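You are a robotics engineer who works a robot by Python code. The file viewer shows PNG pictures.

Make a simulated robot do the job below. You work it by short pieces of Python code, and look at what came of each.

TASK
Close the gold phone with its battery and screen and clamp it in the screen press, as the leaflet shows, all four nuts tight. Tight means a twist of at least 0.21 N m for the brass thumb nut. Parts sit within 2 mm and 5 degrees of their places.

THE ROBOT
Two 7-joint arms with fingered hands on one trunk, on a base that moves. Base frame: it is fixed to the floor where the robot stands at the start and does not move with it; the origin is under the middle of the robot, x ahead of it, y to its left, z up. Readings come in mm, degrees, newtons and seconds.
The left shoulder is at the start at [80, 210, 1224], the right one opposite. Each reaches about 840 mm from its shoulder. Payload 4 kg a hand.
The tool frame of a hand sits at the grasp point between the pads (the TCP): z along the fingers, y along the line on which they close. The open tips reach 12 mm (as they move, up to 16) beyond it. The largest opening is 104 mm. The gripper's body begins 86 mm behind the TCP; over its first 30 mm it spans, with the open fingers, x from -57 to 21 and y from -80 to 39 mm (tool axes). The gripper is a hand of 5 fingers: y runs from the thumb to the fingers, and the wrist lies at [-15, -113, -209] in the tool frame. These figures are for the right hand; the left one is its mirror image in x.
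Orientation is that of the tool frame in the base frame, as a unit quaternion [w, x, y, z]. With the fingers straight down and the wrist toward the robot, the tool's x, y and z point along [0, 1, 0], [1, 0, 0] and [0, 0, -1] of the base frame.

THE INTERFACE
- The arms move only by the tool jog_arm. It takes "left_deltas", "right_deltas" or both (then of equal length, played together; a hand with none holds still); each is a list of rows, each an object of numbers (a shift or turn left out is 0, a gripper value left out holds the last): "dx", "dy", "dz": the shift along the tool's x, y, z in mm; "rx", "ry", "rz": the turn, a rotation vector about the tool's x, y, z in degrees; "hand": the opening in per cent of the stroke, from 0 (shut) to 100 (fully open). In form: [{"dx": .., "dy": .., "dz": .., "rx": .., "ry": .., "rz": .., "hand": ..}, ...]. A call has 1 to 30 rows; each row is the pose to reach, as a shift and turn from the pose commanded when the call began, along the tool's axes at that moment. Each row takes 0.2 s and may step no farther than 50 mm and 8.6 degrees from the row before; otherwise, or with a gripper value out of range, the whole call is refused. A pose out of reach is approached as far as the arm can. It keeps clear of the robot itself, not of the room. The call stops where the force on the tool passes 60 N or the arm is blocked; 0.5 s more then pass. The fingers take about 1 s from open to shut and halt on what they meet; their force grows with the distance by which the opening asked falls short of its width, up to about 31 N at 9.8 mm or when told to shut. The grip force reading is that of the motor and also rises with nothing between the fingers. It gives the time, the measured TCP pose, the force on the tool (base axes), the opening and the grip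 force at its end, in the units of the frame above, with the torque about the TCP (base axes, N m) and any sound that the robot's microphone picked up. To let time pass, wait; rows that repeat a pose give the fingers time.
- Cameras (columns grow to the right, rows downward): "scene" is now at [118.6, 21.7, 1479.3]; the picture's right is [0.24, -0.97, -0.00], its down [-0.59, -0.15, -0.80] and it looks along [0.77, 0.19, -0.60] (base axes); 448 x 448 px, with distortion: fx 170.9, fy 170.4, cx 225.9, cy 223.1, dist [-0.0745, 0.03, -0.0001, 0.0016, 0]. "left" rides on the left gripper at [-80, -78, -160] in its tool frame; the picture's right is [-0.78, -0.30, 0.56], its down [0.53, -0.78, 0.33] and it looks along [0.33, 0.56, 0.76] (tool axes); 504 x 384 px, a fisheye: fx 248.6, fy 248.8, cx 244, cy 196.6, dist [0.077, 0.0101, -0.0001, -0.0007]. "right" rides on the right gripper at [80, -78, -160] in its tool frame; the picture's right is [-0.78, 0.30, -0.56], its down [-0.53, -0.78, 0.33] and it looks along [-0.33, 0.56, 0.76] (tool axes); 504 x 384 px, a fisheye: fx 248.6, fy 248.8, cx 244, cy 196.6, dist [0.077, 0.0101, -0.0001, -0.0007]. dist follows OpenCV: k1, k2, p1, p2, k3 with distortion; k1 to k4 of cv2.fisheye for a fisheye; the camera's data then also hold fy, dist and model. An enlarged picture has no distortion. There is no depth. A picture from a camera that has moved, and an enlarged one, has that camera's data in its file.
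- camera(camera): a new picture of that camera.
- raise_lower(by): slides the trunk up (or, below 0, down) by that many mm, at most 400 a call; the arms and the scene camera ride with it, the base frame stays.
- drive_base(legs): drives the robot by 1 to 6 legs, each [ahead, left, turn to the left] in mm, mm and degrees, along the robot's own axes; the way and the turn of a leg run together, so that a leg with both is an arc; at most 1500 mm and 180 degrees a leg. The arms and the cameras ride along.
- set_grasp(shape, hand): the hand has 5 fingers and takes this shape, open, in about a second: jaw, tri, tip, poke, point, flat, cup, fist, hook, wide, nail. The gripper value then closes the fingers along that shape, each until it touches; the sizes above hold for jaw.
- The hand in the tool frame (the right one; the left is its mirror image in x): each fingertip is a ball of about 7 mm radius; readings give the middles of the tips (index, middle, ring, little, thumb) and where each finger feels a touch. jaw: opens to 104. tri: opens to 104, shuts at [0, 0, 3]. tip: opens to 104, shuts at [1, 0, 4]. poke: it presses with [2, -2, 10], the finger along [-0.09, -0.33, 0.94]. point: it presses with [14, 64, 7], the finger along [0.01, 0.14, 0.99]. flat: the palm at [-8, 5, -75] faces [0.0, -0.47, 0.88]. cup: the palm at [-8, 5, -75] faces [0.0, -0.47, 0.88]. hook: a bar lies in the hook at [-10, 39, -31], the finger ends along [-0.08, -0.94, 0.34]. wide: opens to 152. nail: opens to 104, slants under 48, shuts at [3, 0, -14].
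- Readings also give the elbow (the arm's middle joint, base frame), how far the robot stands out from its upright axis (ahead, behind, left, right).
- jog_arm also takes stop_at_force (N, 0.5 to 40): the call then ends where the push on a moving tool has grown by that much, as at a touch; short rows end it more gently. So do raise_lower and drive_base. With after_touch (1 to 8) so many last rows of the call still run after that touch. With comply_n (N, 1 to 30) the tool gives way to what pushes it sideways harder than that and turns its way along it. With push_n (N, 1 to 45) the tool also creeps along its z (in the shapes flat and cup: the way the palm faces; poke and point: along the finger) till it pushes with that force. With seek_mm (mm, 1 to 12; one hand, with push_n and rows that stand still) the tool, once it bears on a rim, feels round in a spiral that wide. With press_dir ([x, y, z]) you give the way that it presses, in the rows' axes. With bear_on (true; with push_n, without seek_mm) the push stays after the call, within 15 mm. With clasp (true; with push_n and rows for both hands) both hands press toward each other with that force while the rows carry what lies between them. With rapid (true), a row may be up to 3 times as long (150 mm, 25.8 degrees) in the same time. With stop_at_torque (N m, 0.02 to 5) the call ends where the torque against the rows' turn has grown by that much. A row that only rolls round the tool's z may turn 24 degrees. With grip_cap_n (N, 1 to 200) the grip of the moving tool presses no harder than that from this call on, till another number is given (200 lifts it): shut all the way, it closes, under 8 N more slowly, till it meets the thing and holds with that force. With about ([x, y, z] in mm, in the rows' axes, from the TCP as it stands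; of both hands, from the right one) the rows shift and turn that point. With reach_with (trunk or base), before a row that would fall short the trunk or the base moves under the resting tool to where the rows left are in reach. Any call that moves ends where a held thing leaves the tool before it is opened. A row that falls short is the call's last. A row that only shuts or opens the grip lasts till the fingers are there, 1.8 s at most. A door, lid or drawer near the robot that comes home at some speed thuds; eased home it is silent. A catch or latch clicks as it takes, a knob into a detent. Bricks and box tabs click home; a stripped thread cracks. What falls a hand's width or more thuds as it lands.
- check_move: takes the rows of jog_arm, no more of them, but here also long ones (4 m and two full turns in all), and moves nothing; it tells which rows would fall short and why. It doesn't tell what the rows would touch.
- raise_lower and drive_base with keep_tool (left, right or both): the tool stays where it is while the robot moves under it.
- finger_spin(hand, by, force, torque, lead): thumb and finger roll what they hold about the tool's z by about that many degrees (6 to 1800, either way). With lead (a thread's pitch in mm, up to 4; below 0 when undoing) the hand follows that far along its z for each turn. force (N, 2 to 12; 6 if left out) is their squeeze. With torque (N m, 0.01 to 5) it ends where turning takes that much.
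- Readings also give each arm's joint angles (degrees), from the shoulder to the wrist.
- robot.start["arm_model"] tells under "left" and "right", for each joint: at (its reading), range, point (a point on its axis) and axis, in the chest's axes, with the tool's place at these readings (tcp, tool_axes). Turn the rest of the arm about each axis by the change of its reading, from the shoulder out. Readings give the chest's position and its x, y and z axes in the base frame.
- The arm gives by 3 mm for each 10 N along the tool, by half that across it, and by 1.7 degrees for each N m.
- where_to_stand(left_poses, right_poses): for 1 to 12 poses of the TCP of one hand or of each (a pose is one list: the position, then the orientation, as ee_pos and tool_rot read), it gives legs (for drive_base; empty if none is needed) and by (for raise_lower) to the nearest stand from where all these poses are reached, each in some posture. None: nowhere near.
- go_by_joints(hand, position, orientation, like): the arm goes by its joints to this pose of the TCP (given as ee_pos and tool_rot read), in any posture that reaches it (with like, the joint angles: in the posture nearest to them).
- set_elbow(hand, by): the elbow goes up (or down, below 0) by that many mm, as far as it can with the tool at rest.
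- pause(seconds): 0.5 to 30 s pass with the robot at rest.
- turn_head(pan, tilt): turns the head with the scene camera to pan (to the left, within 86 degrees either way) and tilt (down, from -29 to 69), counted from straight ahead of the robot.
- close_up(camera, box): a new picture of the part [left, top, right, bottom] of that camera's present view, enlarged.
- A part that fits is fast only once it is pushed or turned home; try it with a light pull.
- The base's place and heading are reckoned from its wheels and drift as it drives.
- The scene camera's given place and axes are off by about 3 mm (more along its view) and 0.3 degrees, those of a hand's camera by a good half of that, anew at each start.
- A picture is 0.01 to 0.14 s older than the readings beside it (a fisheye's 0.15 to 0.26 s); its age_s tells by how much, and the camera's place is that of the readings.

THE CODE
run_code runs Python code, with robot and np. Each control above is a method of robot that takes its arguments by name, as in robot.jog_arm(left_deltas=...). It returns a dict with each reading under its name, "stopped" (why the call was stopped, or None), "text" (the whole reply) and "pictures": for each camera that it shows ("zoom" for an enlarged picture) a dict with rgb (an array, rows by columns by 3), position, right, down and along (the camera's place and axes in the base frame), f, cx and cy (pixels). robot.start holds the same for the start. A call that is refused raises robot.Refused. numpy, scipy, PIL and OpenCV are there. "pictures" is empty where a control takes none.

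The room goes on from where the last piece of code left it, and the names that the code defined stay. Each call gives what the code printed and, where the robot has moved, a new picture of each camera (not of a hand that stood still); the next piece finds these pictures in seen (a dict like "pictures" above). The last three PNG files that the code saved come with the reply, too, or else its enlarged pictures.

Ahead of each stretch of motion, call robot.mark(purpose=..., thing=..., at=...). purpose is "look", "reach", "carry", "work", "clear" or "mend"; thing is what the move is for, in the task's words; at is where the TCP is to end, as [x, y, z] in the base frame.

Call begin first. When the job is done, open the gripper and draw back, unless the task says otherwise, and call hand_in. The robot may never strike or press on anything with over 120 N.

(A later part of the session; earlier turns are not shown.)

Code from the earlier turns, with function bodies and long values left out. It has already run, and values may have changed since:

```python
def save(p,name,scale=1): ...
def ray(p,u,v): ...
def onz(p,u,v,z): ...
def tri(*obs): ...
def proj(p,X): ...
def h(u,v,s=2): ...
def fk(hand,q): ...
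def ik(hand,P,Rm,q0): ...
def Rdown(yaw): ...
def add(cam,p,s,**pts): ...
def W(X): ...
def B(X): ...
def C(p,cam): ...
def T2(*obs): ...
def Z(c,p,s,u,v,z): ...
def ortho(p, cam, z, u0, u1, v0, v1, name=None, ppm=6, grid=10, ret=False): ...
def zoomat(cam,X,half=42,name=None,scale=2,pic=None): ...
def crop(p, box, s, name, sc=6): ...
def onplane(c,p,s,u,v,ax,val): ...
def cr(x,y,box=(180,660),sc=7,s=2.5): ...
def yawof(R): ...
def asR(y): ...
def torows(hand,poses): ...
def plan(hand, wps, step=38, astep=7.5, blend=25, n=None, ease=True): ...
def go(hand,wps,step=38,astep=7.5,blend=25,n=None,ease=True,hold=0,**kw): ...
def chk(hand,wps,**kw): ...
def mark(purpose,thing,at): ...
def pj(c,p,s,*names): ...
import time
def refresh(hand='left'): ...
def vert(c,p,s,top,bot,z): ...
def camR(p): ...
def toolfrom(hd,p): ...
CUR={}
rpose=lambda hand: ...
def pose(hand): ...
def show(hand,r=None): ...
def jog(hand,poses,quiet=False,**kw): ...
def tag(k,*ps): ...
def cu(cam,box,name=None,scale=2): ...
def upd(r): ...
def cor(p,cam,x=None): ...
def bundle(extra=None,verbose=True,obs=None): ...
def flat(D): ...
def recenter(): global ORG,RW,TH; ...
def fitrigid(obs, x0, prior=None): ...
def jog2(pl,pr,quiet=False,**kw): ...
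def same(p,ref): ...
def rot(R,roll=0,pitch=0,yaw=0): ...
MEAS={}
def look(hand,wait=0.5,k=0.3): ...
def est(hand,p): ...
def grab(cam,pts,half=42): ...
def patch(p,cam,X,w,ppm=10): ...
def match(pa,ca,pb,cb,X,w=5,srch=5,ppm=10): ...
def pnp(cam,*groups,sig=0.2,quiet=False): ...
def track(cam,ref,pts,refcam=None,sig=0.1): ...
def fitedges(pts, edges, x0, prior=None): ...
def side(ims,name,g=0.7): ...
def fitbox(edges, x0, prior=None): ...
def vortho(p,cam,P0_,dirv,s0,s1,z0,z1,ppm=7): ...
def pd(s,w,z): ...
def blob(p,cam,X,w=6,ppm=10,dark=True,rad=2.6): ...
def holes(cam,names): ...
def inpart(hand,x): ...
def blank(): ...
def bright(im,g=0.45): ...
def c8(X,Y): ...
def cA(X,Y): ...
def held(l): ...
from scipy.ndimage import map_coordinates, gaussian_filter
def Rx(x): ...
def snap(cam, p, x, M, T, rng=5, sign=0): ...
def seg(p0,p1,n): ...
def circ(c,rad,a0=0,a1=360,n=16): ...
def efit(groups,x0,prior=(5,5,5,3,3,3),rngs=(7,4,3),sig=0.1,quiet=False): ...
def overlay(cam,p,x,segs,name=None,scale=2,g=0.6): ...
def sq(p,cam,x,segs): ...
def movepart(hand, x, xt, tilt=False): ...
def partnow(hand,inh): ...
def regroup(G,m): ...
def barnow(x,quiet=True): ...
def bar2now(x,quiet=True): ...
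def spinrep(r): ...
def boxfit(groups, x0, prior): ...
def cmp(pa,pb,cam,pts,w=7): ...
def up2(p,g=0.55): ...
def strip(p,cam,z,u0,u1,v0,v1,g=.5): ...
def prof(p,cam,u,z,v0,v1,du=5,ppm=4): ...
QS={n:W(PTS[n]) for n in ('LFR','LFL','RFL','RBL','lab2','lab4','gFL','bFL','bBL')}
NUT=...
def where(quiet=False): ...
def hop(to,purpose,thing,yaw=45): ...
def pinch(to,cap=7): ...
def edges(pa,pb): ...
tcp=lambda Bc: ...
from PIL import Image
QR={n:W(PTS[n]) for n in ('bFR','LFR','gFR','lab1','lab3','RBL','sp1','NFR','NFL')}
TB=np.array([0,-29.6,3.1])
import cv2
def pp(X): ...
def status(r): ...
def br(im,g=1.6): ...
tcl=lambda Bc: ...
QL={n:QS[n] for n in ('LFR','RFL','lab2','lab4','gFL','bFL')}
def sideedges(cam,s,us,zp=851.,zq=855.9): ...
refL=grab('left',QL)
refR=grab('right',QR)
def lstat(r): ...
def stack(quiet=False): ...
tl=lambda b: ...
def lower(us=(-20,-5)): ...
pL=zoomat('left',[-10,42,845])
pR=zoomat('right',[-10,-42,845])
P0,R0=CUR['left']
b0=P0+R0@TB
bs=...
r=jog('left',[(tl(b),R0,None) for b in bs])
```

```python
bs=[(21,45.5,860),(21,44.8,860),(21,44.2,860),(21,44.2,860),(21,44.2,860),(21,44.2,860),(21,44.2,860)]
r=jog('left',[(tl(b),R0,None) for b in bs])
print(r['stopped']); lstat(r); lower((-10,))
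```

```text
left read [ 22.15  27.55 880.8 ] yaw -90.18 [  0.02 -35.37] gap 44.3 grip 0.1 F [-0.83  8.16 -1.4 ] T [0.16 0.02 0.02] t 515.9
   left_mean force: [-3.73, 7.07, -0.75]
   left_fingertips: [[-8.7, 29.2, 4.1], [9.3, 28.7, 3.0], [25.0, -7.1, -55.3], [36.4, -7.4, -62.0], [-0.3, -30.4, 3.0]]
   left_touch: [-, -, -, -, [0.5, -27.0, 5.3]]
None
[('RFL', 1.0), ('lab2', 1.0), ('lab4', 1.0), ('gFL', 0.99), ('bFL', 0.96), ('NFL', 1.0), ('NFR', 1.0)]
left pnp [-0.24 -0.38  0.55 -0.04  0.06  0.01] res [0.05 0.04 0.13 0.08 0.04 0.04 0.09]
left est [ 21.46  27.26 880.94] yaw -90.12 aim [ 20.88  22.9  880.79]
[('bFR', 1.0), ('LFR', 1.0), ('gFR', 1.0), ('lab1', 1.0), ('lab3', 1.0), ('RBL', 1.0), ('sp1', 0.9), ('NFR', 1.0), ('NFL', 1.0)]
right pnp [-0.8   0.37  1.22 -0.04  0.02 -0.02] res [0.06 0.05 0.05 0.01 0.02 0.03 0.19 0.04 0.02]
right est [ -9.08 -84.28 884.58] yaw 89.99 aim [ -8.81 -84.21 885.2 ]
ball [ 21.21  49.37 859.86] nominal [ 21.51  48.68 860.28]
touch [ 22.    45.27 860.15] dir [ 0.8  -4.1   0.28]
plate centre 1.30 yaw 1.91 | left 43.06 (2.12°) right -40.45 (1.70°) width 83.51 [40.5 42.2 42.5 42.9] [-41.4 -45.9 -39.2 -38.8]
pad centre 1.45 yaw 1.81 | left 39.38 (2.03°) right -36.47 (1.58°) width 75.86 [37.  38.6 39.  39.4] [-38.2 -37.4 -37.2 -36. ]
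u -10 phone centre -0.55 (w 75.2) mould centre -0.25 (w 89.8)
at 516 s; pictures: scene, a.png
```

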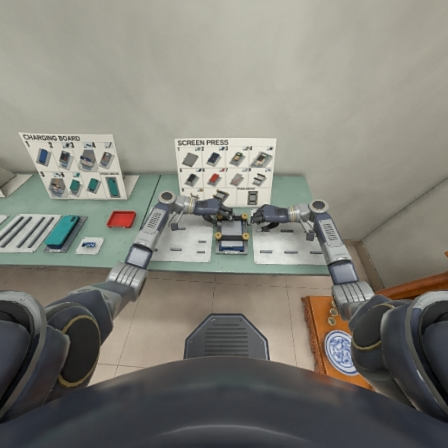

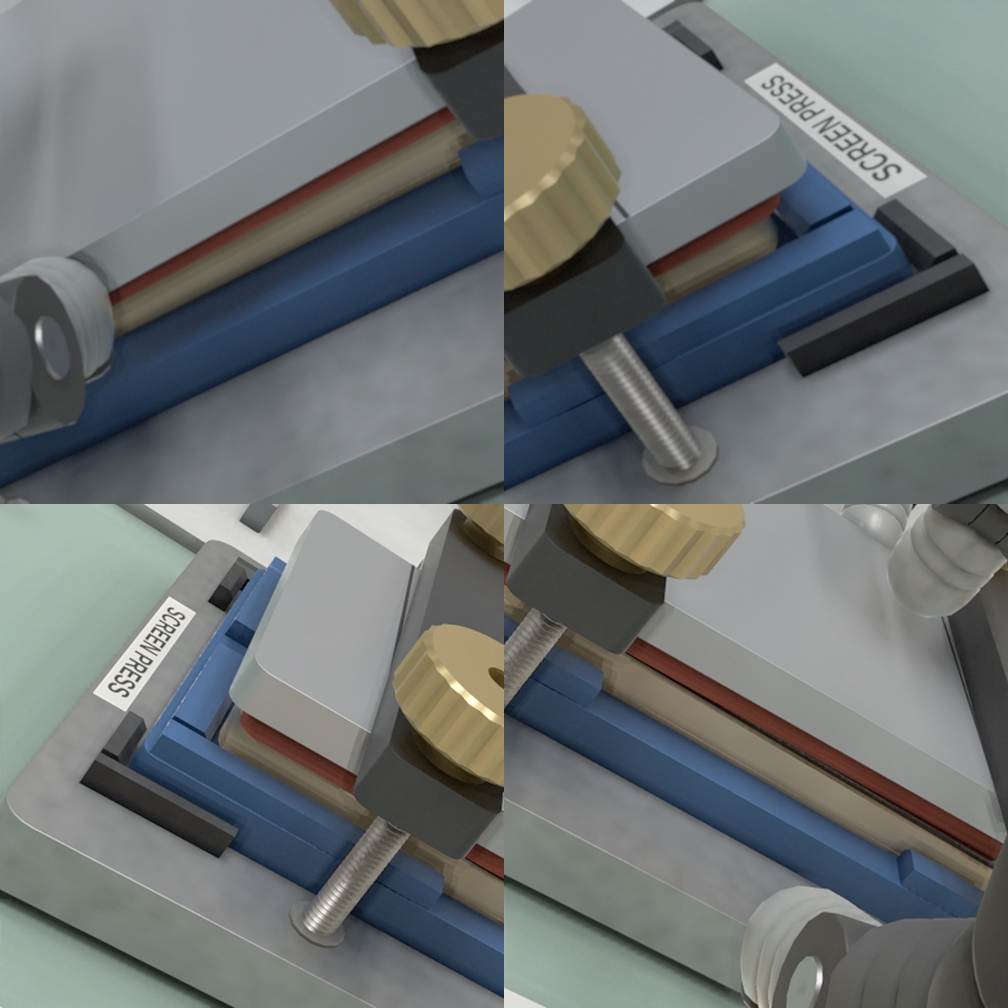

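```python
def stack(quiet=False):
    L,li=sideedges('left',1,(-69,-22,-12,-2)); Rr,ri=sideedges('right',-1,(-69,-22,-12,-2))
    res={}
    def fit(x,y):
        c=np.polyfit(x,y,1); e=np.abs(np.polyval(c,x)-y)
        if e.max()>.6:
            k=np.arange(len(x))!=e.argmax(); c=np.polyfit(x[k],y[k],1)
        return c
    for nm,a,b in (('plate',0,1),('pad',2,3)):
        pl_=fit(L[:,a],L[:,b]); pr_=fit(Rr[:,a],Rr[:,b])
        res[nm]=((pl_[1]+pr_[1])/2,np.degrees((pl_[0]+pr_[0])/2))
        print(nm,'centre %.2f yaw %.2f'%res[nm],'| left %.2f (%.2f°) right %.2f (%.2f°) width %.2f'%(pl_[1],np.degrees(pl_[0]),pr_[1],np.degrees(pr_[0]),pl_[1]-pr_[1]),np.round(L[:,b],1),np.round(Rr[:,b],1))
    Image.fromarray(np.vstack([np.hstack([br(li[3]['rgb']),br(li[0]['rgb'])]),np.hstack([br(ri[0]['rgb']),br(ri[3]['rgb'])])])).save('a.png')
    return res
bs=[(21,v,860) for v in np.linspace(44.1,43.2,9)]+[(21,43.2,860)]*2
r=jog('left',[(tl(b),R0,None) for b in bs])
print(r['stopped']); lstat(r); lower((-10,))
```

```text
left read [ 22.98  27.18 879.6 ] yaw -90.04 [ -0.03 -35.23] gap 43.8 grip 0.1 F [-1.51  9.56 -1.4 ] T [0.2  0.04 0.02] t 518.4
   left_mean force: [-5.74, 8.86, -1.73]
   left_fingertips: [[-8.7, 29.2, 4.1], [9.3, 28.7, 3.0], [25.0, -7.1, -55.3], [36.4, -7.4, -62.0], [-0.3, -30.4, 3.0]]
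   left_touch: [-, -, -, -, [-0.1, -25.6, 5.6]]
None
[('RFL', 1.0), ('lab2', 1.0), ('lab4', 1.0), ('gFL', 0.99), ('bFL', 0.96), ('NFL', 1.0), ('NFR', 1.0)]
left pnp [-0.45  0.43  1.4   0.    0.04  0.05] res [0.07 0.02 0.11 0.09 0.07 0.01 0.01]
left est [ 22.3   27.39 880.51] yaw -89.96 aim [ 20.88  21.9  880.79]
[('bFR', 0.99), ('LFR', 1.0), ('gFR', 1.0), ('lab1', 1.0), ('lab3', 1.0), ('RBL', 1.0), ('sp1', 0.92), ('NFR', 1.0), ('NFL', 0.0)]
right pnp [ 0.33 -1.02 -0.28  0.03  0.02 -0.05] res [0.02 0.   0.04 0.05 0.01 0.03 0.09 0.04]
right est [ -9.13 -83.86 884.6 ] yaw 89.98 aim [ -8.81 -84.21 885.2 ]
ball [ 21.99  49.55 859.49] nominal [ 22.29  48.86 859.9 ]
touch [ 22.19  44.17 860.38] dir [ 0.2  -5.39  0.89]
plate centre 1.84 yaw 2.23 | left 42.68 (2.22°) right -39.00 (2.25°) width 81.68 [40.  41.8 42.1 42.5] [-41.7 -40.  -39.5 -39.3]
pad centre 1.21 yaw 1.85 | left 39.20 (2.12°) right -36.77 (1.58°) width 75.97 [36.6 38.4 38.8 39.2] [-38.6 -37.6 -37.4 -36.4]
u -10 phone centre -0.60 (w 75.3) mould centre -0.20 (w 89.9)
at 518 s; pictures: scene, a.png
```

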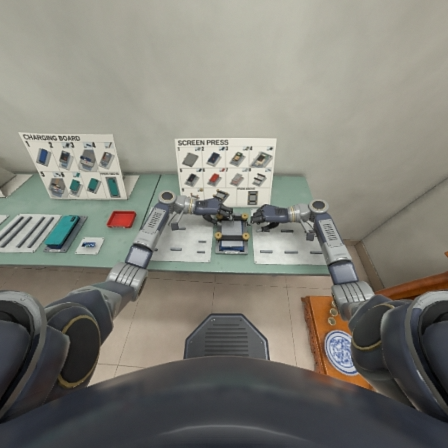

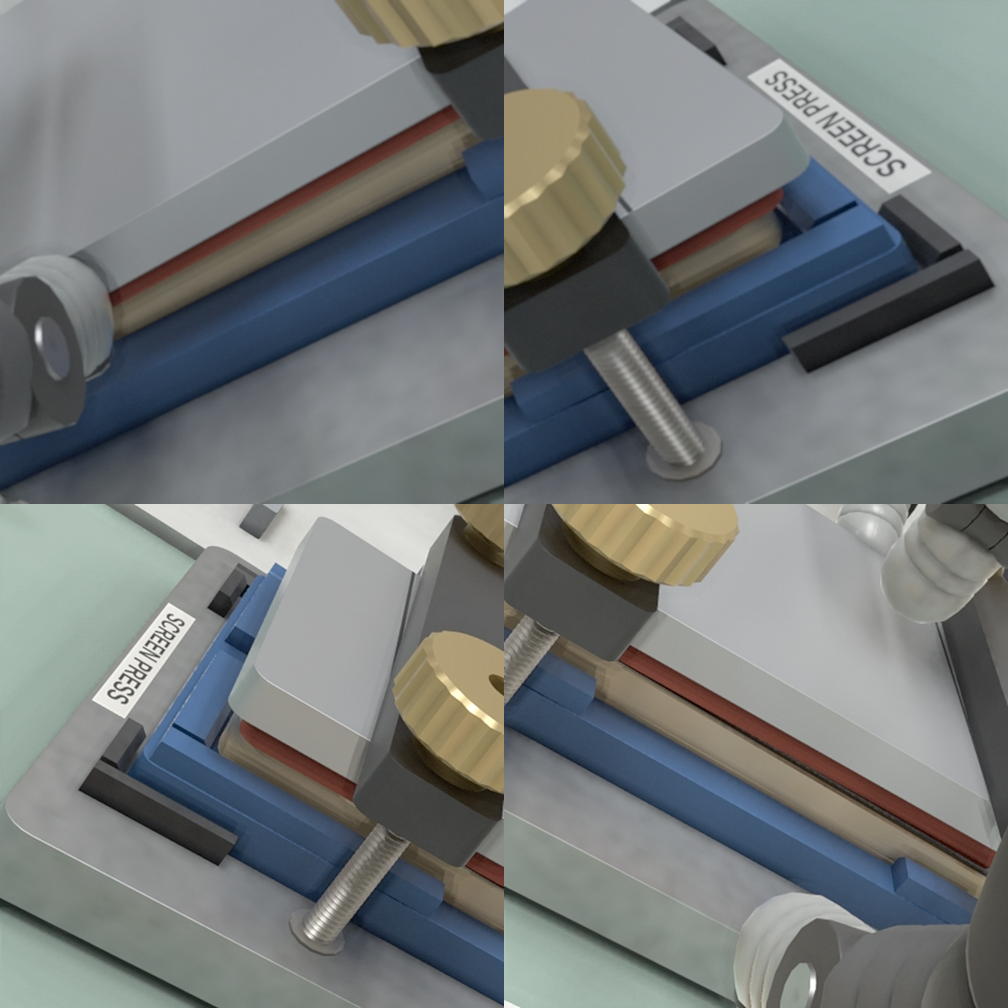

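```python
mark('mend','plate',tl([71,50,860]))
wl=[(tl([21,60,861]),R0,None),(tl([24,74,865]),R0,None),(tl([68,74,865]),R0,None),(tl([71,58,860.3]),R0,None)]
pl=plan('left',wl,9,6,8,None,True)
for p,R,g in pl: print(np.round(p+R@TB,1),end=' ')
c=robot.check_move(left_deltas=torows('left',pl)); print(c['text'])
if 'every row is in reach' in c['text']:
    r=jog('left',pl+[pl[-1]]*2); print(r['stopped']); time.sleep(.3)
    track('left',refL,QL); track('right',refR,QR); P,R=MEAS['left']; print('ball',P+R@TB)
    z1=zoomat('left',[68,46,858]); z2=zoomat('left',[-10,42,850]); Image.fromarray(np.hstack([br(z1['rgb']),br(z2['rgb'])])).save('b.png')
```

```text
[ 21.   47.5 860.3] [ 21.1  56.1 860.9] [ 22.   64.4 862.3] [ 24.6  71.5 864.3] [ 31.1  74.  865. ] [ 39.7  74.  865. ] [ 48.3  74.  865. ] [ 56.9  74.  865. ] [ 64.8  73.1 864.7] [ 69.   68.1 863.3] [ 70.5  60.8 861.1] [ 71.   58.  860.3] every row is in reach
left fingertips at the last pose, as now bent (base frame): [[862.0, 223.0, 897.0], [879.0, 231.0, 897.0], [867.0, 296.0, 921.0], [875.0, 305.0, 925.0], [851.0, 270.0, 860.0]]
left read [ 70.02  37.94 882.1 ] yaw -90.43 [ -0.1  -35.54] gap 41.7 grip 0.1 F [-0.36 -0.06  0.  ] T [-0.01  0.02 -0.04] t 521.8
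   left_mean force: [-0.02, -0.09, 0.07]
   left_fingertips: [[-8.7, 29.2, 4.1], [9.3, 28.7, 3.0], [25.0, -7.1, -55.3], [36.4, -7.4, -62.0], [0.0, -29.3, 2.7]]
None
[('RFL', 1.0), ('lab2', 0.38), ('lab4', 0.85), ('gFL', 0.94), ('bFL', 0.54), ('NFL', 0.99), ('NFR', 1.0)]
left pnp [-1.51  0.77  1.91  0.03  0.03 -0.01] res [0.16 0.08 0.11 0.03 0.08]
left est [ 71.47  37.62 880.75] yaw -90.34 aim [ 70.88  36.7  881.09]
[('bFR', 1.0), ('LFR', 1.0), ('gFR', 1.0), ('lab1', 1.0), ('lab3', 1.0), ('RBL', 1.0), ('sp1', 1.0), ('NFR', 1.0), ('NFL', 1.0)]
right pnp [-0.62 -0.23 -0.33  0.07  0.   -0.  ] res [0.01 0.04 0.06 0.03 0.05 0.02 0.04 0.1  0.13]
right est [ -9.07 -85.42 884.42] yaw 89.96 aim [ -8.81 -84.21 885.2 ]
ball [ 71.61  58.93 859.98]
at 522 s; pictures: scene, left, b.png
```

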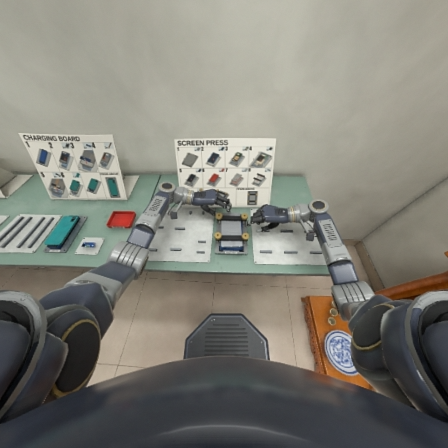

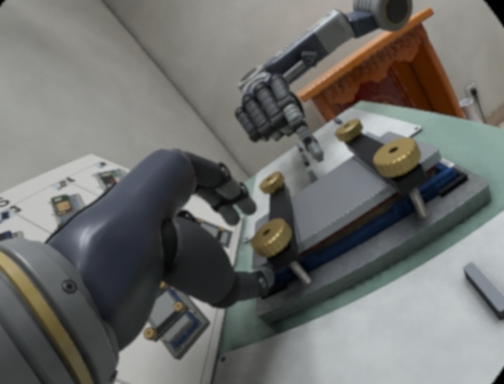

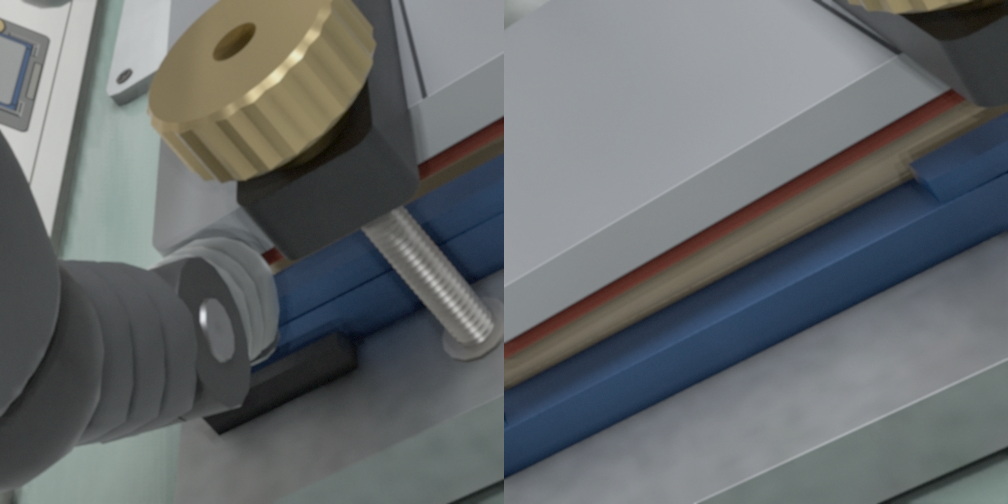

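```python
QL={n:QS[n] for n in ('RFL','gFL','bFL','bBL')}; QL.update({'N'+k:NUT[k].copy() for k in NUT})
g=grab('left',QL); gs=[]
for n in ('NFL','NFR','NBL','NBR','RFL'):
    uv,q=blob(g[n],'left',QL[n],w=8,rad=2.7); print(n,np.round(uv,1),round(q),np.round(proj(cor(g[n],'left'),B(QL[n]))[0],1))
refL=g
USL=(-22,-5,10,25); USR=(-69,-22,-8,5)
def stack(quiet=False):
    L,li=sideedges('left',1,USL); Rr,ri=sideedges('right',-1,USR)
    res={}
    def fit(x,y):
        c=np.polyfit(x,y,1); e=np.abs(np.polyval(c,x)-y)
        if e.max()>.6:
            best=None
            for i in range(len(x)):
                k=np.arange(len(x))!=i; c_=np.polyfit(x[k],y[k],1); s_=np.abs(np.polyval(c_,x[k])-y[k]).max()+abs(c_[0])
                if best is None or s_<best[0]: best=(s_,c_)
            c=best[1]
        return c
    for nm,a,b in (('plate',0,1),('pad',2,3)):
        pl_=fit(L[:,a],L[:,b]); pr_=fit(Rr[:,a],Rr[:,b])
        res[nm]=((pl_[1]+pr_[1])/2,np.degrees((pl_[0]+pr_[0])/2))
        print(nm,'centre %.2f yaw %.2f'%res[nm],'| left %.2f (%.2f°) right %.2f (%.2f°) width %.2f'%(pl_[1],np.degrees(pl_[0]),pr_[1],np.degrees(pr_[0]),pl_[1]-pr_[1]),np.round(L[:,b],1),np.round(Rr[:,b],1))
    Image.fromarray(np.vstack([np.hstack([br(li[3]['rgb']),br(li[0]['rgb'])]),np.hstack([br(ri[0]['rgb']),br(ri[3]['rgb'])])])).save('a.png')
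    return res
stack()
bs=[(71,v,860.3) for v in (56,54,52.3,50.8,49.3,48,47,47,47,47,47)]
r=jog('left',[(tl(b),R0,None) for b in bs])
print(r['stopped']); lstat(r); lower((-10,))
```

```text
NFL [217.1 273.4] 49 [218.4 272.1]
NFR [223.4 273.9] 50 [225.8 274.2]
NBL [239.5 246.6] 34 [243.3 243.6]
NBR [240.6 256.4] 42 [244.7 255.7]
RFL [215.3 279.8] 98 [215.4 278.8]
plate centre 2.15 yaw 2.25 | left 43.12 (2.17°) right -38.81 (2.33°) width 81.92 [42.2 43.  43.5 44. ] [-41.7 -39.8 -39.3 -38.8]
pad centre 1.46 yaw 1.85 | left 39.40 (2.03°) right -36.49 (1.68°) width 75.89 [38.6 39.4 39.8 40.2] [-38.4 -37.4 -37.  -36. ]
left read [ 72.37  28.77 882.1 ] yaw -90.17 [ -0.   -35.45] gap 44.6 grip 0.1 F [-1.57  4.32  0.2 ] T [0.14 0.02 0.02] t 524.2
   left_mean force: [-2.24, 3.41, 0.96]
   left_fingertips: [[-8.7, 29.2, 4.1], [9.3, 28.7, 3.0], [25.0, -7.1, -55.3], [36.4, -7.4, -62.0], [0.4, -31.2, 3.2]]
   left_touch: [-, -, -, -, [0.4, -26.3, 7.0]]
None
[('RFL', 1.0), ('gFL', 1.0), ('bFL', 0.98), ('bBL', 0.98), ('NFR', 1.0), ('NFL', 1.0), ('NBL', 1.0), ('NBR', 1.0)]
left pnp [-0.61 -1.03  0.48  0.02 -0.    0.09] res [0.06 0.04 0.03 0.09 0.05 0.04 0.02 0.02]
left est [ 72.62  29.19 881.11] yaw -90.21 aim [ 70.88  25.7  881.09]
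[('bFR', 0.99), ('LFR', 1.0), ('gFR', 1.0), ('lab1', 1.0), ('lab3', 1.0), ('RBL', 1.0), ('sp1', 0.96), ('NFR', 1.0), ('NFL', 1.0)]
right pnp [ 1.35  0.62  0.63 -0.01  0.05  0.05] res [0.03 0.07 0.01 0.05 0.04 0.02 0.25 0.09 0.06]
right est [ -9.23 -84.85 884.52] yaw 89.98 aim [ -8.81 -84.21 885.2 ]
ball [ 73.11  51.76 859.34] nominal [ 72.7   50.56 860.41]
touch [ 73.09  45.56 859.37] dir [-0.02 -6.2   0.03]
plate centre 1.98 yaw 2.09 | left 42.85 (2.02°) right -38.88 (2.17°) width 81.73 [42.1 42.7 43.1 43.7] [-41.5 -39.8 -39.3 -38.9]
pad centre 1.38 yaw 1.81 | left 39.35 (2.02°) right -36.60 (1.59°) width 75.95 [38.6 39.2 39.6 40.2] [-38.4 -37.6 -37.  -36. ]
u -10 phone centre -0.55 (w 75.2) mould centre -0.20 (w 89.9)
at 524 s; pictures: scene, left, a.png
```

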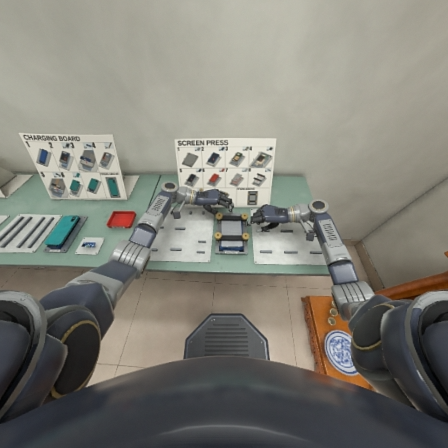

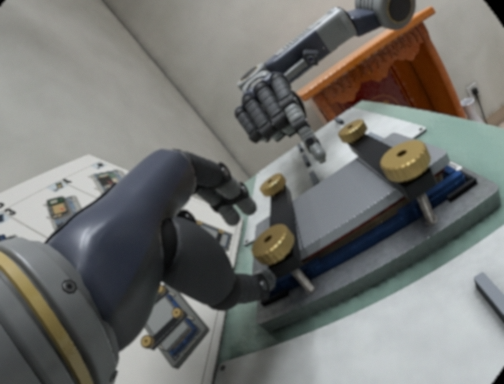

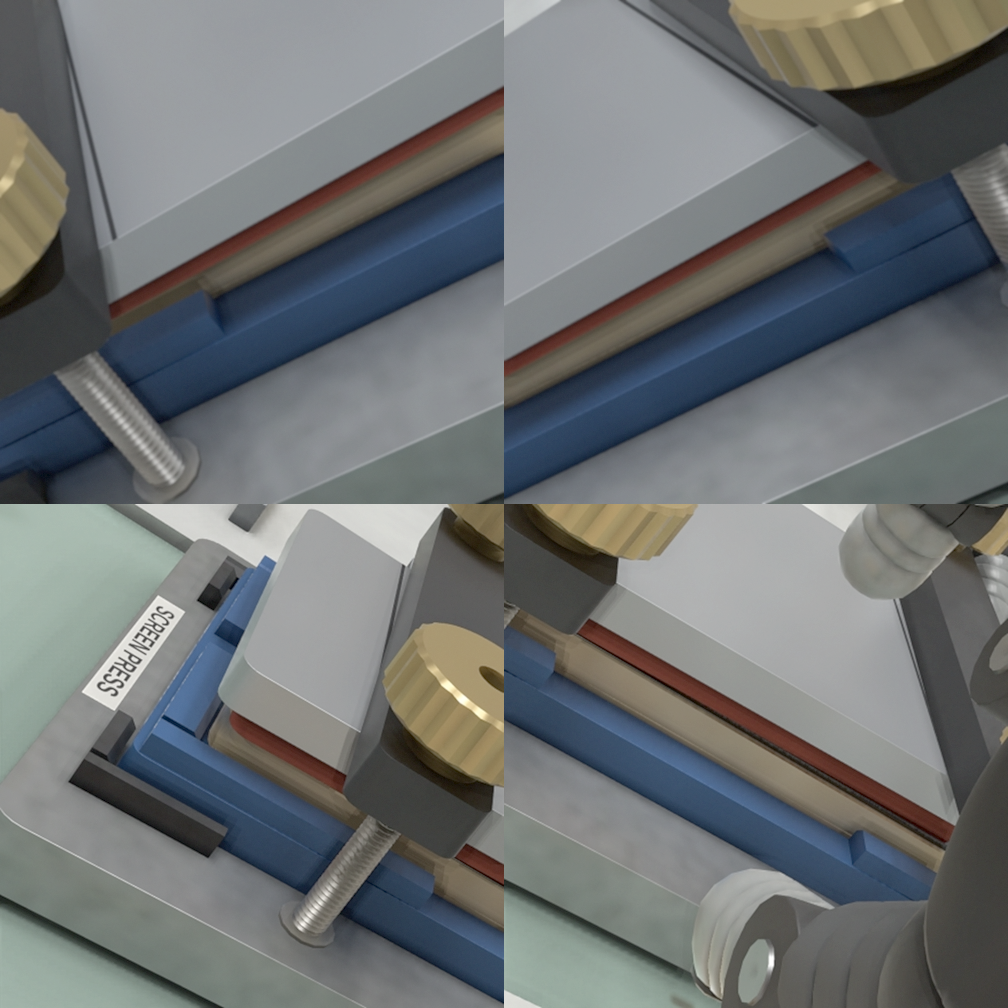

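```python
bs=[(71,v,860.3) for v in np.linspace(46.7,44,10)]+[(71,44,860.3)]*3
r=jog('left',[(tl(b),R0,None) for b in bs])
print(r['stopped']); lstat(r); lower((-10,))
```

```text
left read [ 71.42  27.88 882.8 ] yaw -89.95 [  0.11 -35.24] gap 44.1 grip 0.2 F [-0.3   9.57  0.2 ] T [0.2  0.01 0.  ] t 527.0
   left_mean force: [-4.49, 8.52, 0.02]
   left_fingertips: [[-8.7, 29.2, 4.1], [9.3, 28.7, 3.0], [25.0, -7.1, -55.3], [36.4, -7.4, -62.0], [0.4, -31.2, 3.2]]
   left_touch: [-, -, -, -, [0.3, -26.9, 5.7]]
None
[('RFL', 1.0), ('gFL', 1.0), ('bFL', 0.97), ('bBL', 0.97), ('NFR', 1.0), ('NFL', 1.0), ('NBL', 1.0), ('NBR', 1.0)]
left pnp [ 0.94 -1.27  0.71  0.06  0.05  0.07] res [0.05 0.04 0.04 0.1  0.05 0.01 0.01 0.01]
left est [ 72.07  28.11 881.61] yaw -90.02 aim [ 70.88  22.7  881.09]
[('bFR', 1.0), ('LFR', 1.0), ('gFR', 1.0), ('lab1', 1.0), ('lab3', 1.0), ('RBL', 1.0), ('sp1', 0.92), ('NFR', 1.0), ('NFL', 1.0)]
right pnp [-0.11  0.01  0.11 -0.03  0.05 -0.06] res [0.01 0.06 0.05 0.01 0.03 0.03 0.11 0.05 0.08]
right est [ -9.1  -84.04 884.62] yaw 90.00 aim [ -8.81 -84.21 885.2 ]
ball [ 72.49  50.78 859.94] nominal [ 72.09  49.58 861.  ]
touch [ 72.39  45.85 860.6 ] dir [-0.1  -4.93  0.66]
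plate centre 1.71 yaw 1.78 | left 42.59 (1.69°) right -39.17 (1.87°) width 81.76 [41.9 42.5 42.9 43.3] [-41.5 -39.9 -39.6 -39.2]
pad centre 1.27 yaw 1.51 | left 39.24 (1.69°) right -36.71 (1.32°) width 75.95 [38.6 39.2 39.6 40. ] [-38.2 -37.4 -37.2 -36.2]
u -10 phone centre -0.60 (w 75.3) mould centre -0.20 (w 89.9)
at 527 s; pictures: scene, a.png
```

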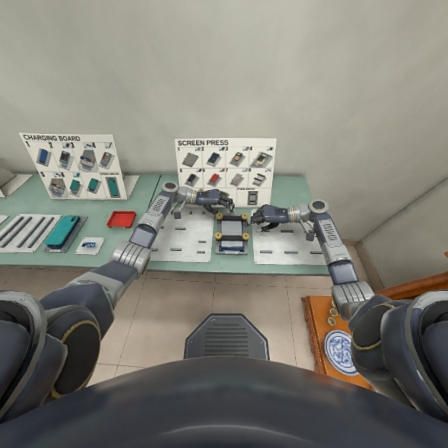

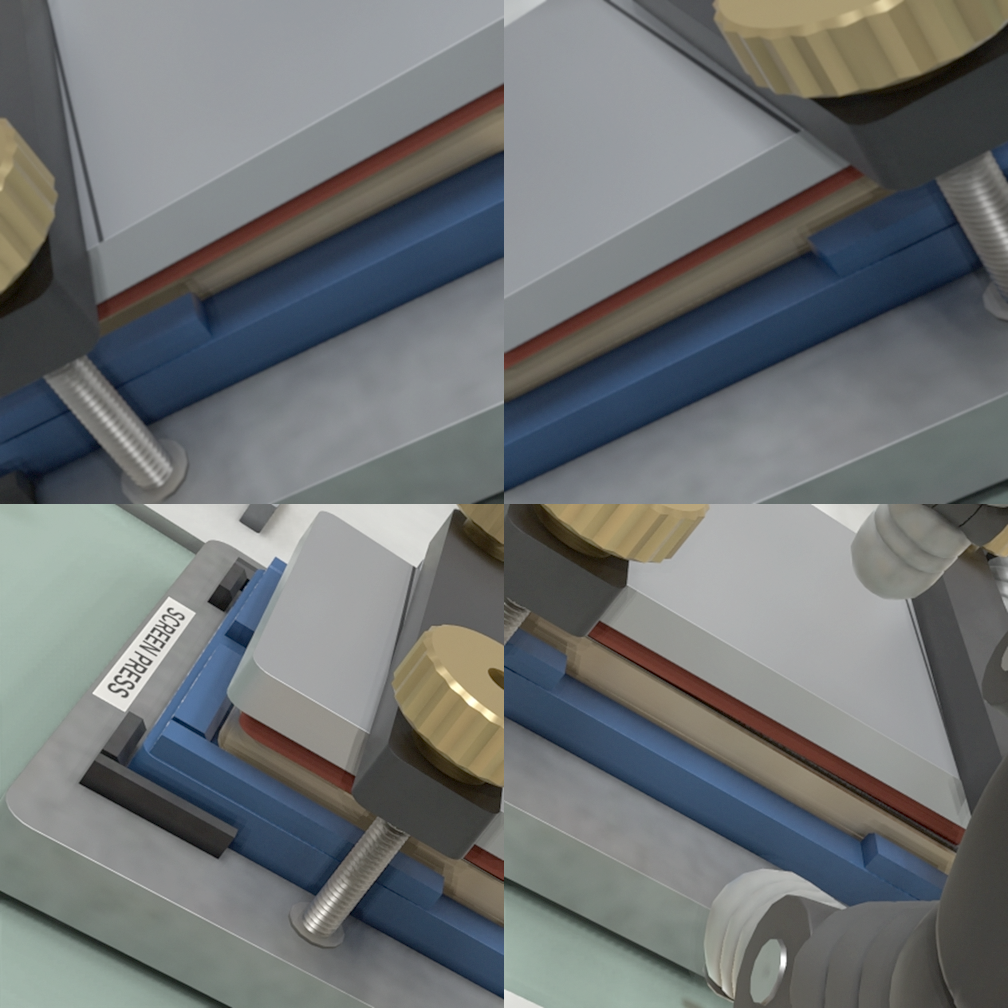

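```python
r=upd(robot.pause(seconds=4)); show('left',r); lstat(r); lower((-10,))
```

```text
left read [ 71.37  29.22 880.  ] yaw -89.96 [  0.13 -35.16] gap 42.6 grip 0.0 F [-0.53 11.75 -0.5 ] T [0.21 0.03 0.03] t 531.0
   left_mean force: [-4.59, 9.67, -1.08]
   left_fingertips: [[-8.7, 29.2, 4.1], [9.3, 28.7, 3.0], [25.0, -7.1, -55.3], [36.4, -7.4, -62.0], [0.6, -29.8, 3.0]]
   left_touch: [-, -, -, -, [-0.7, -25.7, 6.8]]
[('RFL', 1.0), ('gFL', 1.0), ('bFL', 0.97), ('bBL', 0.98), ('NFR', 1.0), ('NFL', 1.0), ('NBL', 1.0), ('NBR', 1.0)]
left pnp [-0.33 -1.04  0.37  0.    0.02  0.06] res [0.04 0.02 0.04 0.07 0.04 0.03 0.02 0.04]
left est [ 72.32  28.95 881.01] yaw -90.02 aim [ 70.88  22.7  881.09]
[('bFR', 1.0), ('LFR', 1.0), ('gFR', 1.0), ('lab1', 1.0), ('lab3', 1.0), ('RBL', 1.0), ('sp1', 0.93), ('NFR', 1.0), ('NFL', 1.0)]
right pnp [-0.07  0.09  0.05 -0.03  0.05 -0.06] res [0.02 0.06 0.02 0.01 0.03 0.03 0.08 0.04 0.09]
right est [ -9.03 -83.83 884.57] yaw 89.99 aim [ -8.81 -84.21 885.2 ]
ball [ 72.93  50.66 860.37] nominal [ 72.33  50.44 860.41]
touch [ 71.64  45.09 859.88] dir [-1.3  -5.57 -0.49]
plate centre 1.67 yaw 1.72 | left 42.56 (1.61°) right -39.23 (1.84°) width 81.78 [42.  42.4 42.8 43.2] [-41.5 -40.  -39.6 -39.2]
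pad centre 1.26 yaw 1.54 | left 39.24 (1.83°) right -36.72 (1.24°) width 75.95 [38.6 39.  39.6 40. ] [-38.  -37.4 -37.2 -36.2]
u -10 phone centre -0.55 (w 75.2) mould centre -0.25 (w 89.8)
at 531 s; pictures: scene, a.png
```

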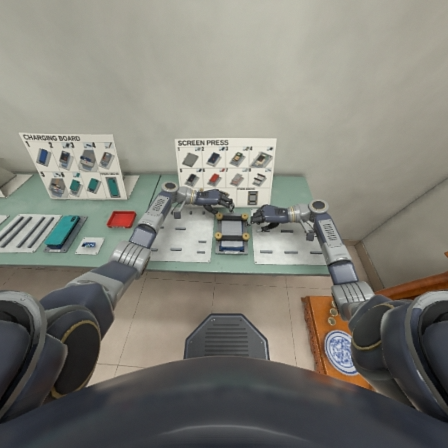

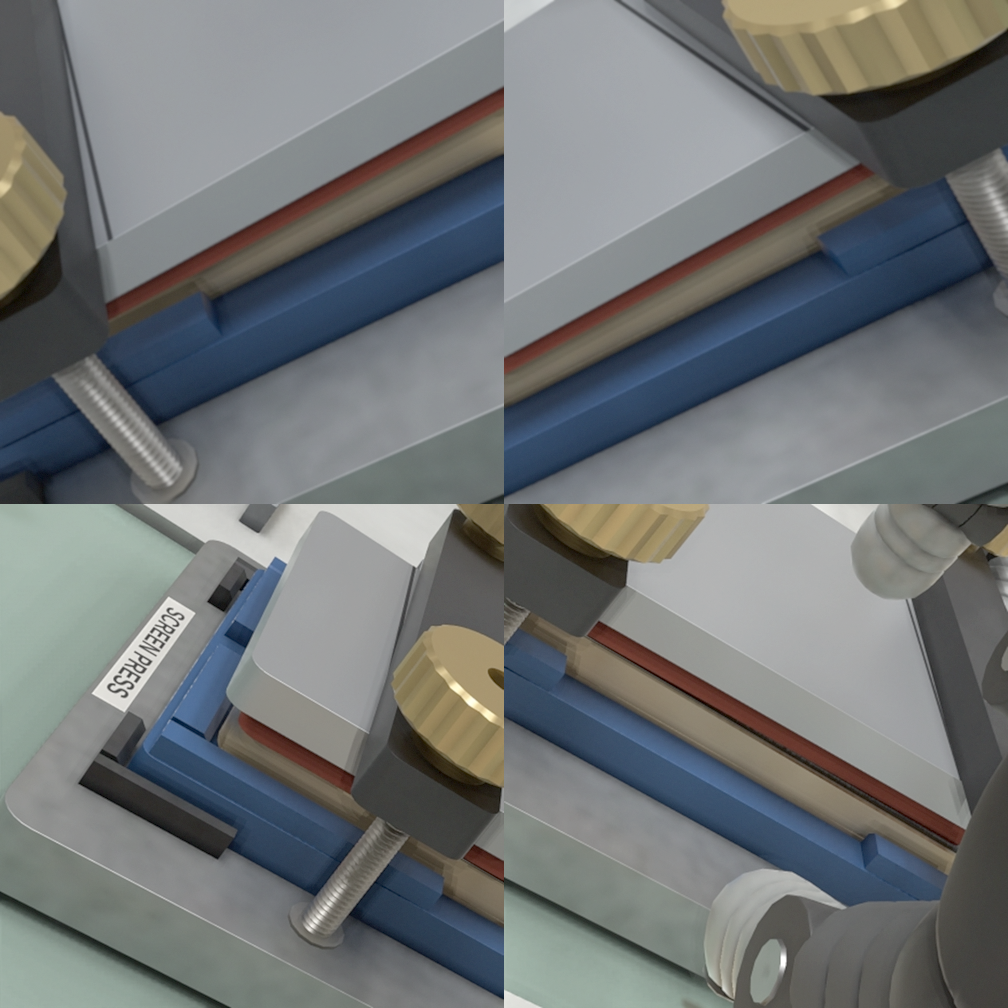

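```python
bs=[(71,v,860.3) for v in np.linspace(43.5,41.5,5)]+[(71,41.5,860.3)]*3
r=jog('left',[(tl(b),R0,None) for b in bs])
print(r['stopped']); lstat(r); lower((-10,))
```

```text
left read [ 71.4   28.33 881.9 ] yaw -89.96 [  0.13 -35.16] gap 43.8 grip 0.0 F [-0.92 13.57 -0.8 ] T [ 0.28  0.01 -0.02] t 532.9
   left_mean force: [-5.2, 12.27, -0.95]
   left_fingertips: [[-8.7, 29.2, 4.1], [9.3, 28.7, 3.0], [25.0, -7.1, -55.3], [36.4, -7.4, -62.0], [0.1, -30.6, 3.3]]
   left_touch: [-, -, -, -, [0.2, -27.8, 6.1]]
None
[('RFL', 1.0), ('gFL', 1.0), ('bFL', 0.97), ('bBL', 0.97), ('NFR', 1.0), ('NFL', 1.0), ('NBL', 1.0), ('NBR', 1.0)]
left pnp [-0.15 -0.8   0.51  0.04  0.    0.1 ] res [0.06 0.05 0.08 0.07 0.04 0.05 0.03 0.04]
left est [ 72.12  27.76 881.11] yaw -89.95 aim [ 70.88  20.2  881.09]
[('bFR', 1.0), ('LFR', 1.0), ('gFR', 1.0), ('lab1', 1.0), ('lab3', 1.0), ('RBL', 1.0), ('sp1', 0.94), ('NFR', 1.0), ('NFL', 1.0)]
right pnp [ 0.25 -0.07  1.13  0.01  0.04 -0.1 ] res [0.05 0.07 0.04 0.03 0.01 0.02 0.01 0.03 0.12]
right est [ -9.06 -83.5  884.58] yaw 89.96 aim [ -8.81 -84.21 885.2 ]
ball [ 72.21  49.95 859.78] nominal [ 72.11  49.28 860.55]
touch [ 72.32  46.02 859.28] dir [ 0.11 -3.93 -0.5 ]
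plate centre 1.51 yaw 1.54 | left 42.38 (1.47°) right -39.37 (1.62°) width 81.75 [41.8 42.3 42.7 42.9] [-41.3 -40.1 -39.7 -39.3]
pad centre 1.18 yaw 1.45 | left 39.14 (1.69°) right -36.78 (1.21°) width 75.92 [38.4 39.  39.4 39.8] [-38.  -37.6 -37.4 -36.2]
u -10 phone centre -0.60 (w 75.3) mould centre -0.25 (w 90.0)
at 533 s; pictures: scene, a.png
```

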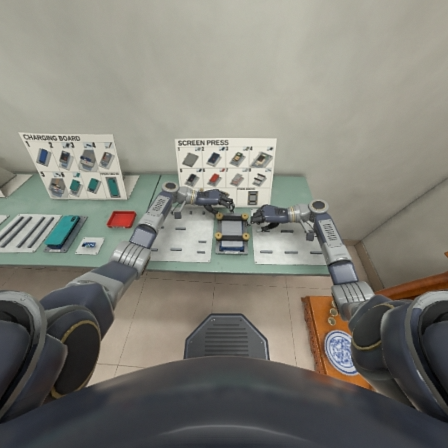

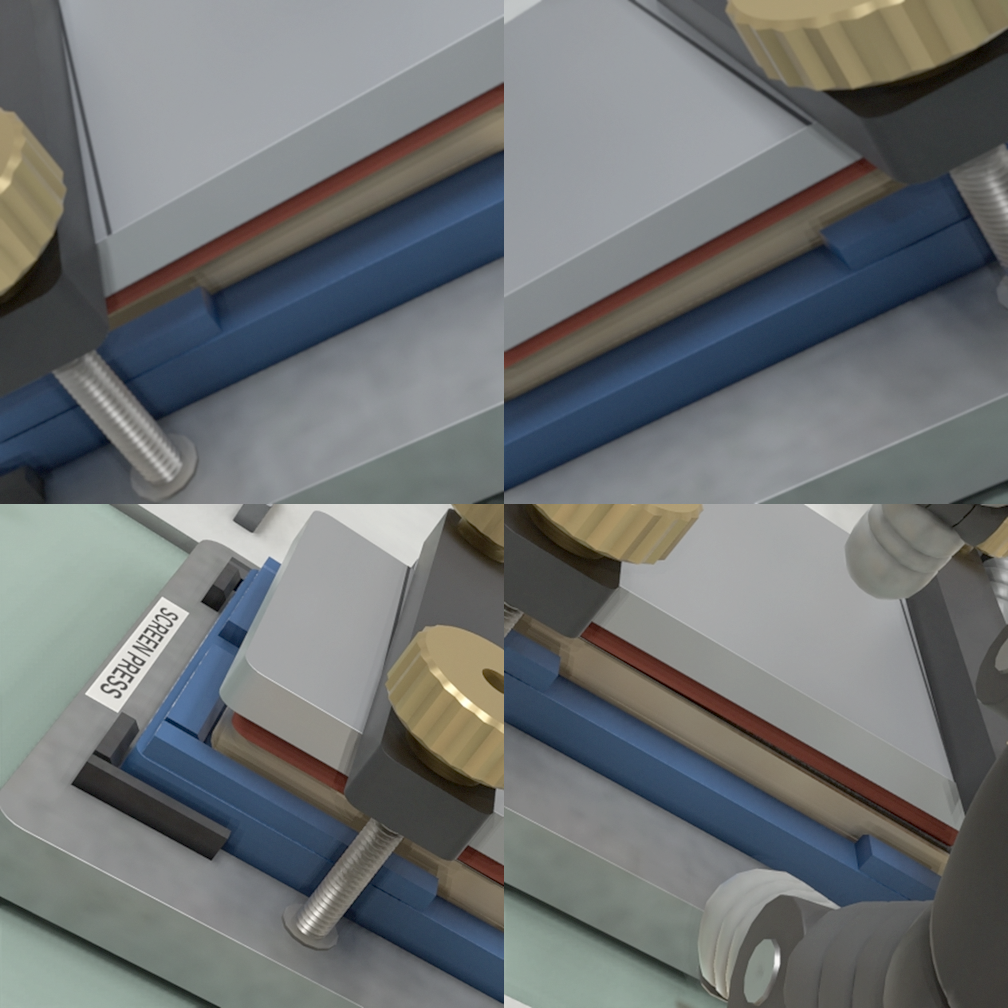

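```python
bs=[(71,v,860.3) for v in (40.3,39.2,38.3,38.3,38.3,42,47,51,53,53,53)]
r=jog('left',[(tl(b),R0,None) for b in bs])
print(r['stopped']); lstat(r); lower((-10,))
```

```text
left read [ 71.39  30.74 880.7 ] yaw -90.34 [  0.04 -35.56] gap 43.2 grip 0.1 F [-0.07  0.58 -1.2 ] T [ 0.02 -0.03 -0.01] t 535.3
   left_mean force: [-0.04, 0.31, -0.14]
   left_fingertips: [[-8.7, 29.2, 4.1], [9.3, 28.7, 3.0], [25.0, -7.1, -55.3], [36.4, -7.4, -62.0], [-0.2, -29.4, 3.3]]
None
[('RFL', 1.0), ('gFL', 1.0), ('bFL', 0.99), ('bBL', 0.98), ('NFR', 1.0), ('NFL', 1.0), ('NBL', 1.0), ('NBR', 1.0)]
left pnp [ 0.85 -1.16  0.42  0.04 -0.06 -0.02] res [0.02 0.04 0.03 0.04 0.04 0.03 0.06 0.05]
left est [ 71.08  31.03 881.52] yaw -90.36 aim [ 70.88  31.7  881.09]
[('bFR', 1.0), ('LFR', 1.0), ('gFR', 1.0), ('lab1', 1.0), ('lab3', 1.0), ('RBL', 1.0), ('sp1', 1.0), ('NFR', 1.0), ('NFL', 1.0)]
right pnp [-0.18  0.54 -1.43 -0.05  0.03 -0.13] res [0.03 0.06 0.03 0.02 0.01 0.04 0.08 0.05 0.05]
right est [ -9.07 -85.58 884.48] yaw 89.97 aim [ -8.81 -84.21 885.2 ]
ball [ 71.02  52.06 860.71] nominal [ 71.22  52.34 860.74]
plate centre -3.65 yaw -2.47 | left 37.31 (-2.54°) right -44.61 (-2.41°) width 81.93 [38.3 37.5 36.9 36.3] [-41.7 -43.6 -44.1 -44.6]
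pad centre -1.30 yaw -0.71 | left 36.38 (-0.73°) right -38.98 (-0.69°) width 75.36 [36.6 36.4 36.2 36. ] [-38.2 -38.8 -38.8 -39. ]
u -10 phone centre -0.65 (w 75.2) mould centre -0.20 (w 89.9)
at 535 s; pictures: scene, a.png
```

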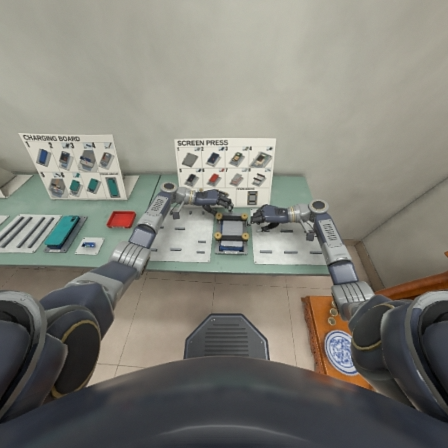

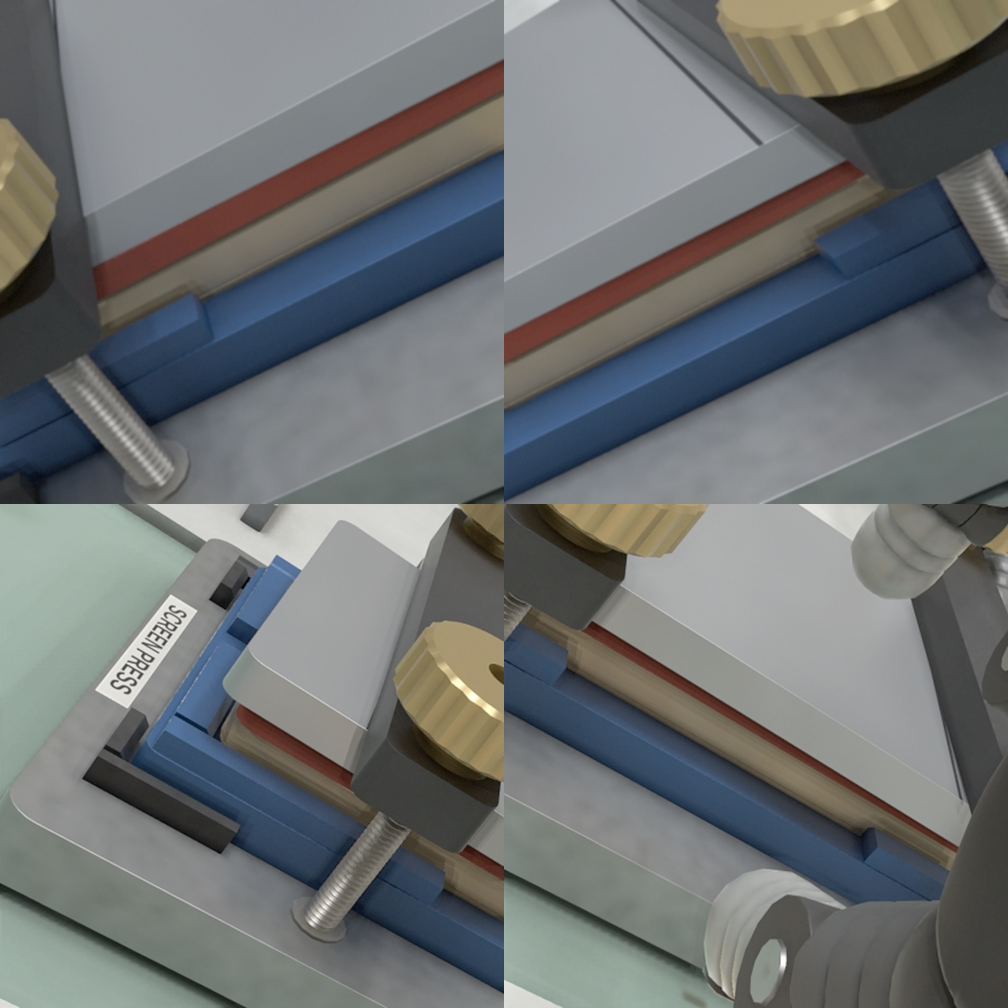

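```python
la=zoomat('left',[-30,30,860]); lb=zoomat('left',[30,30,860]); lc=zoomat('left',[-78,20,858]); ra=zoomat('right',[-75,-25,858]); rb=zoomat('right',[20,-25,860])
side([ortho(la,'left',863.8,-45,-20,0,45,ppm=12,grid=5),ortho(lb,'left',863.8,20,45,0,45,ppm=12,grid=5)],'a.png')
side([ortho(ra,'right',863.8,-95,-52,-50,45,ppm=12,grid=5),ortho(ra,'right',851,-95,-52,-50,-20,ppm=12,grid=5)],'b.png')
s=zoomat('scene',[0,0,860]); Image.fromarray(cv2.resize(s['rgb'],None,fx=2,fy=2,interpolation=cv2.INTER_CUBIC)).save('c.png')
```

```text
at 535 s; pictures: a.png, b.png, c.png
```

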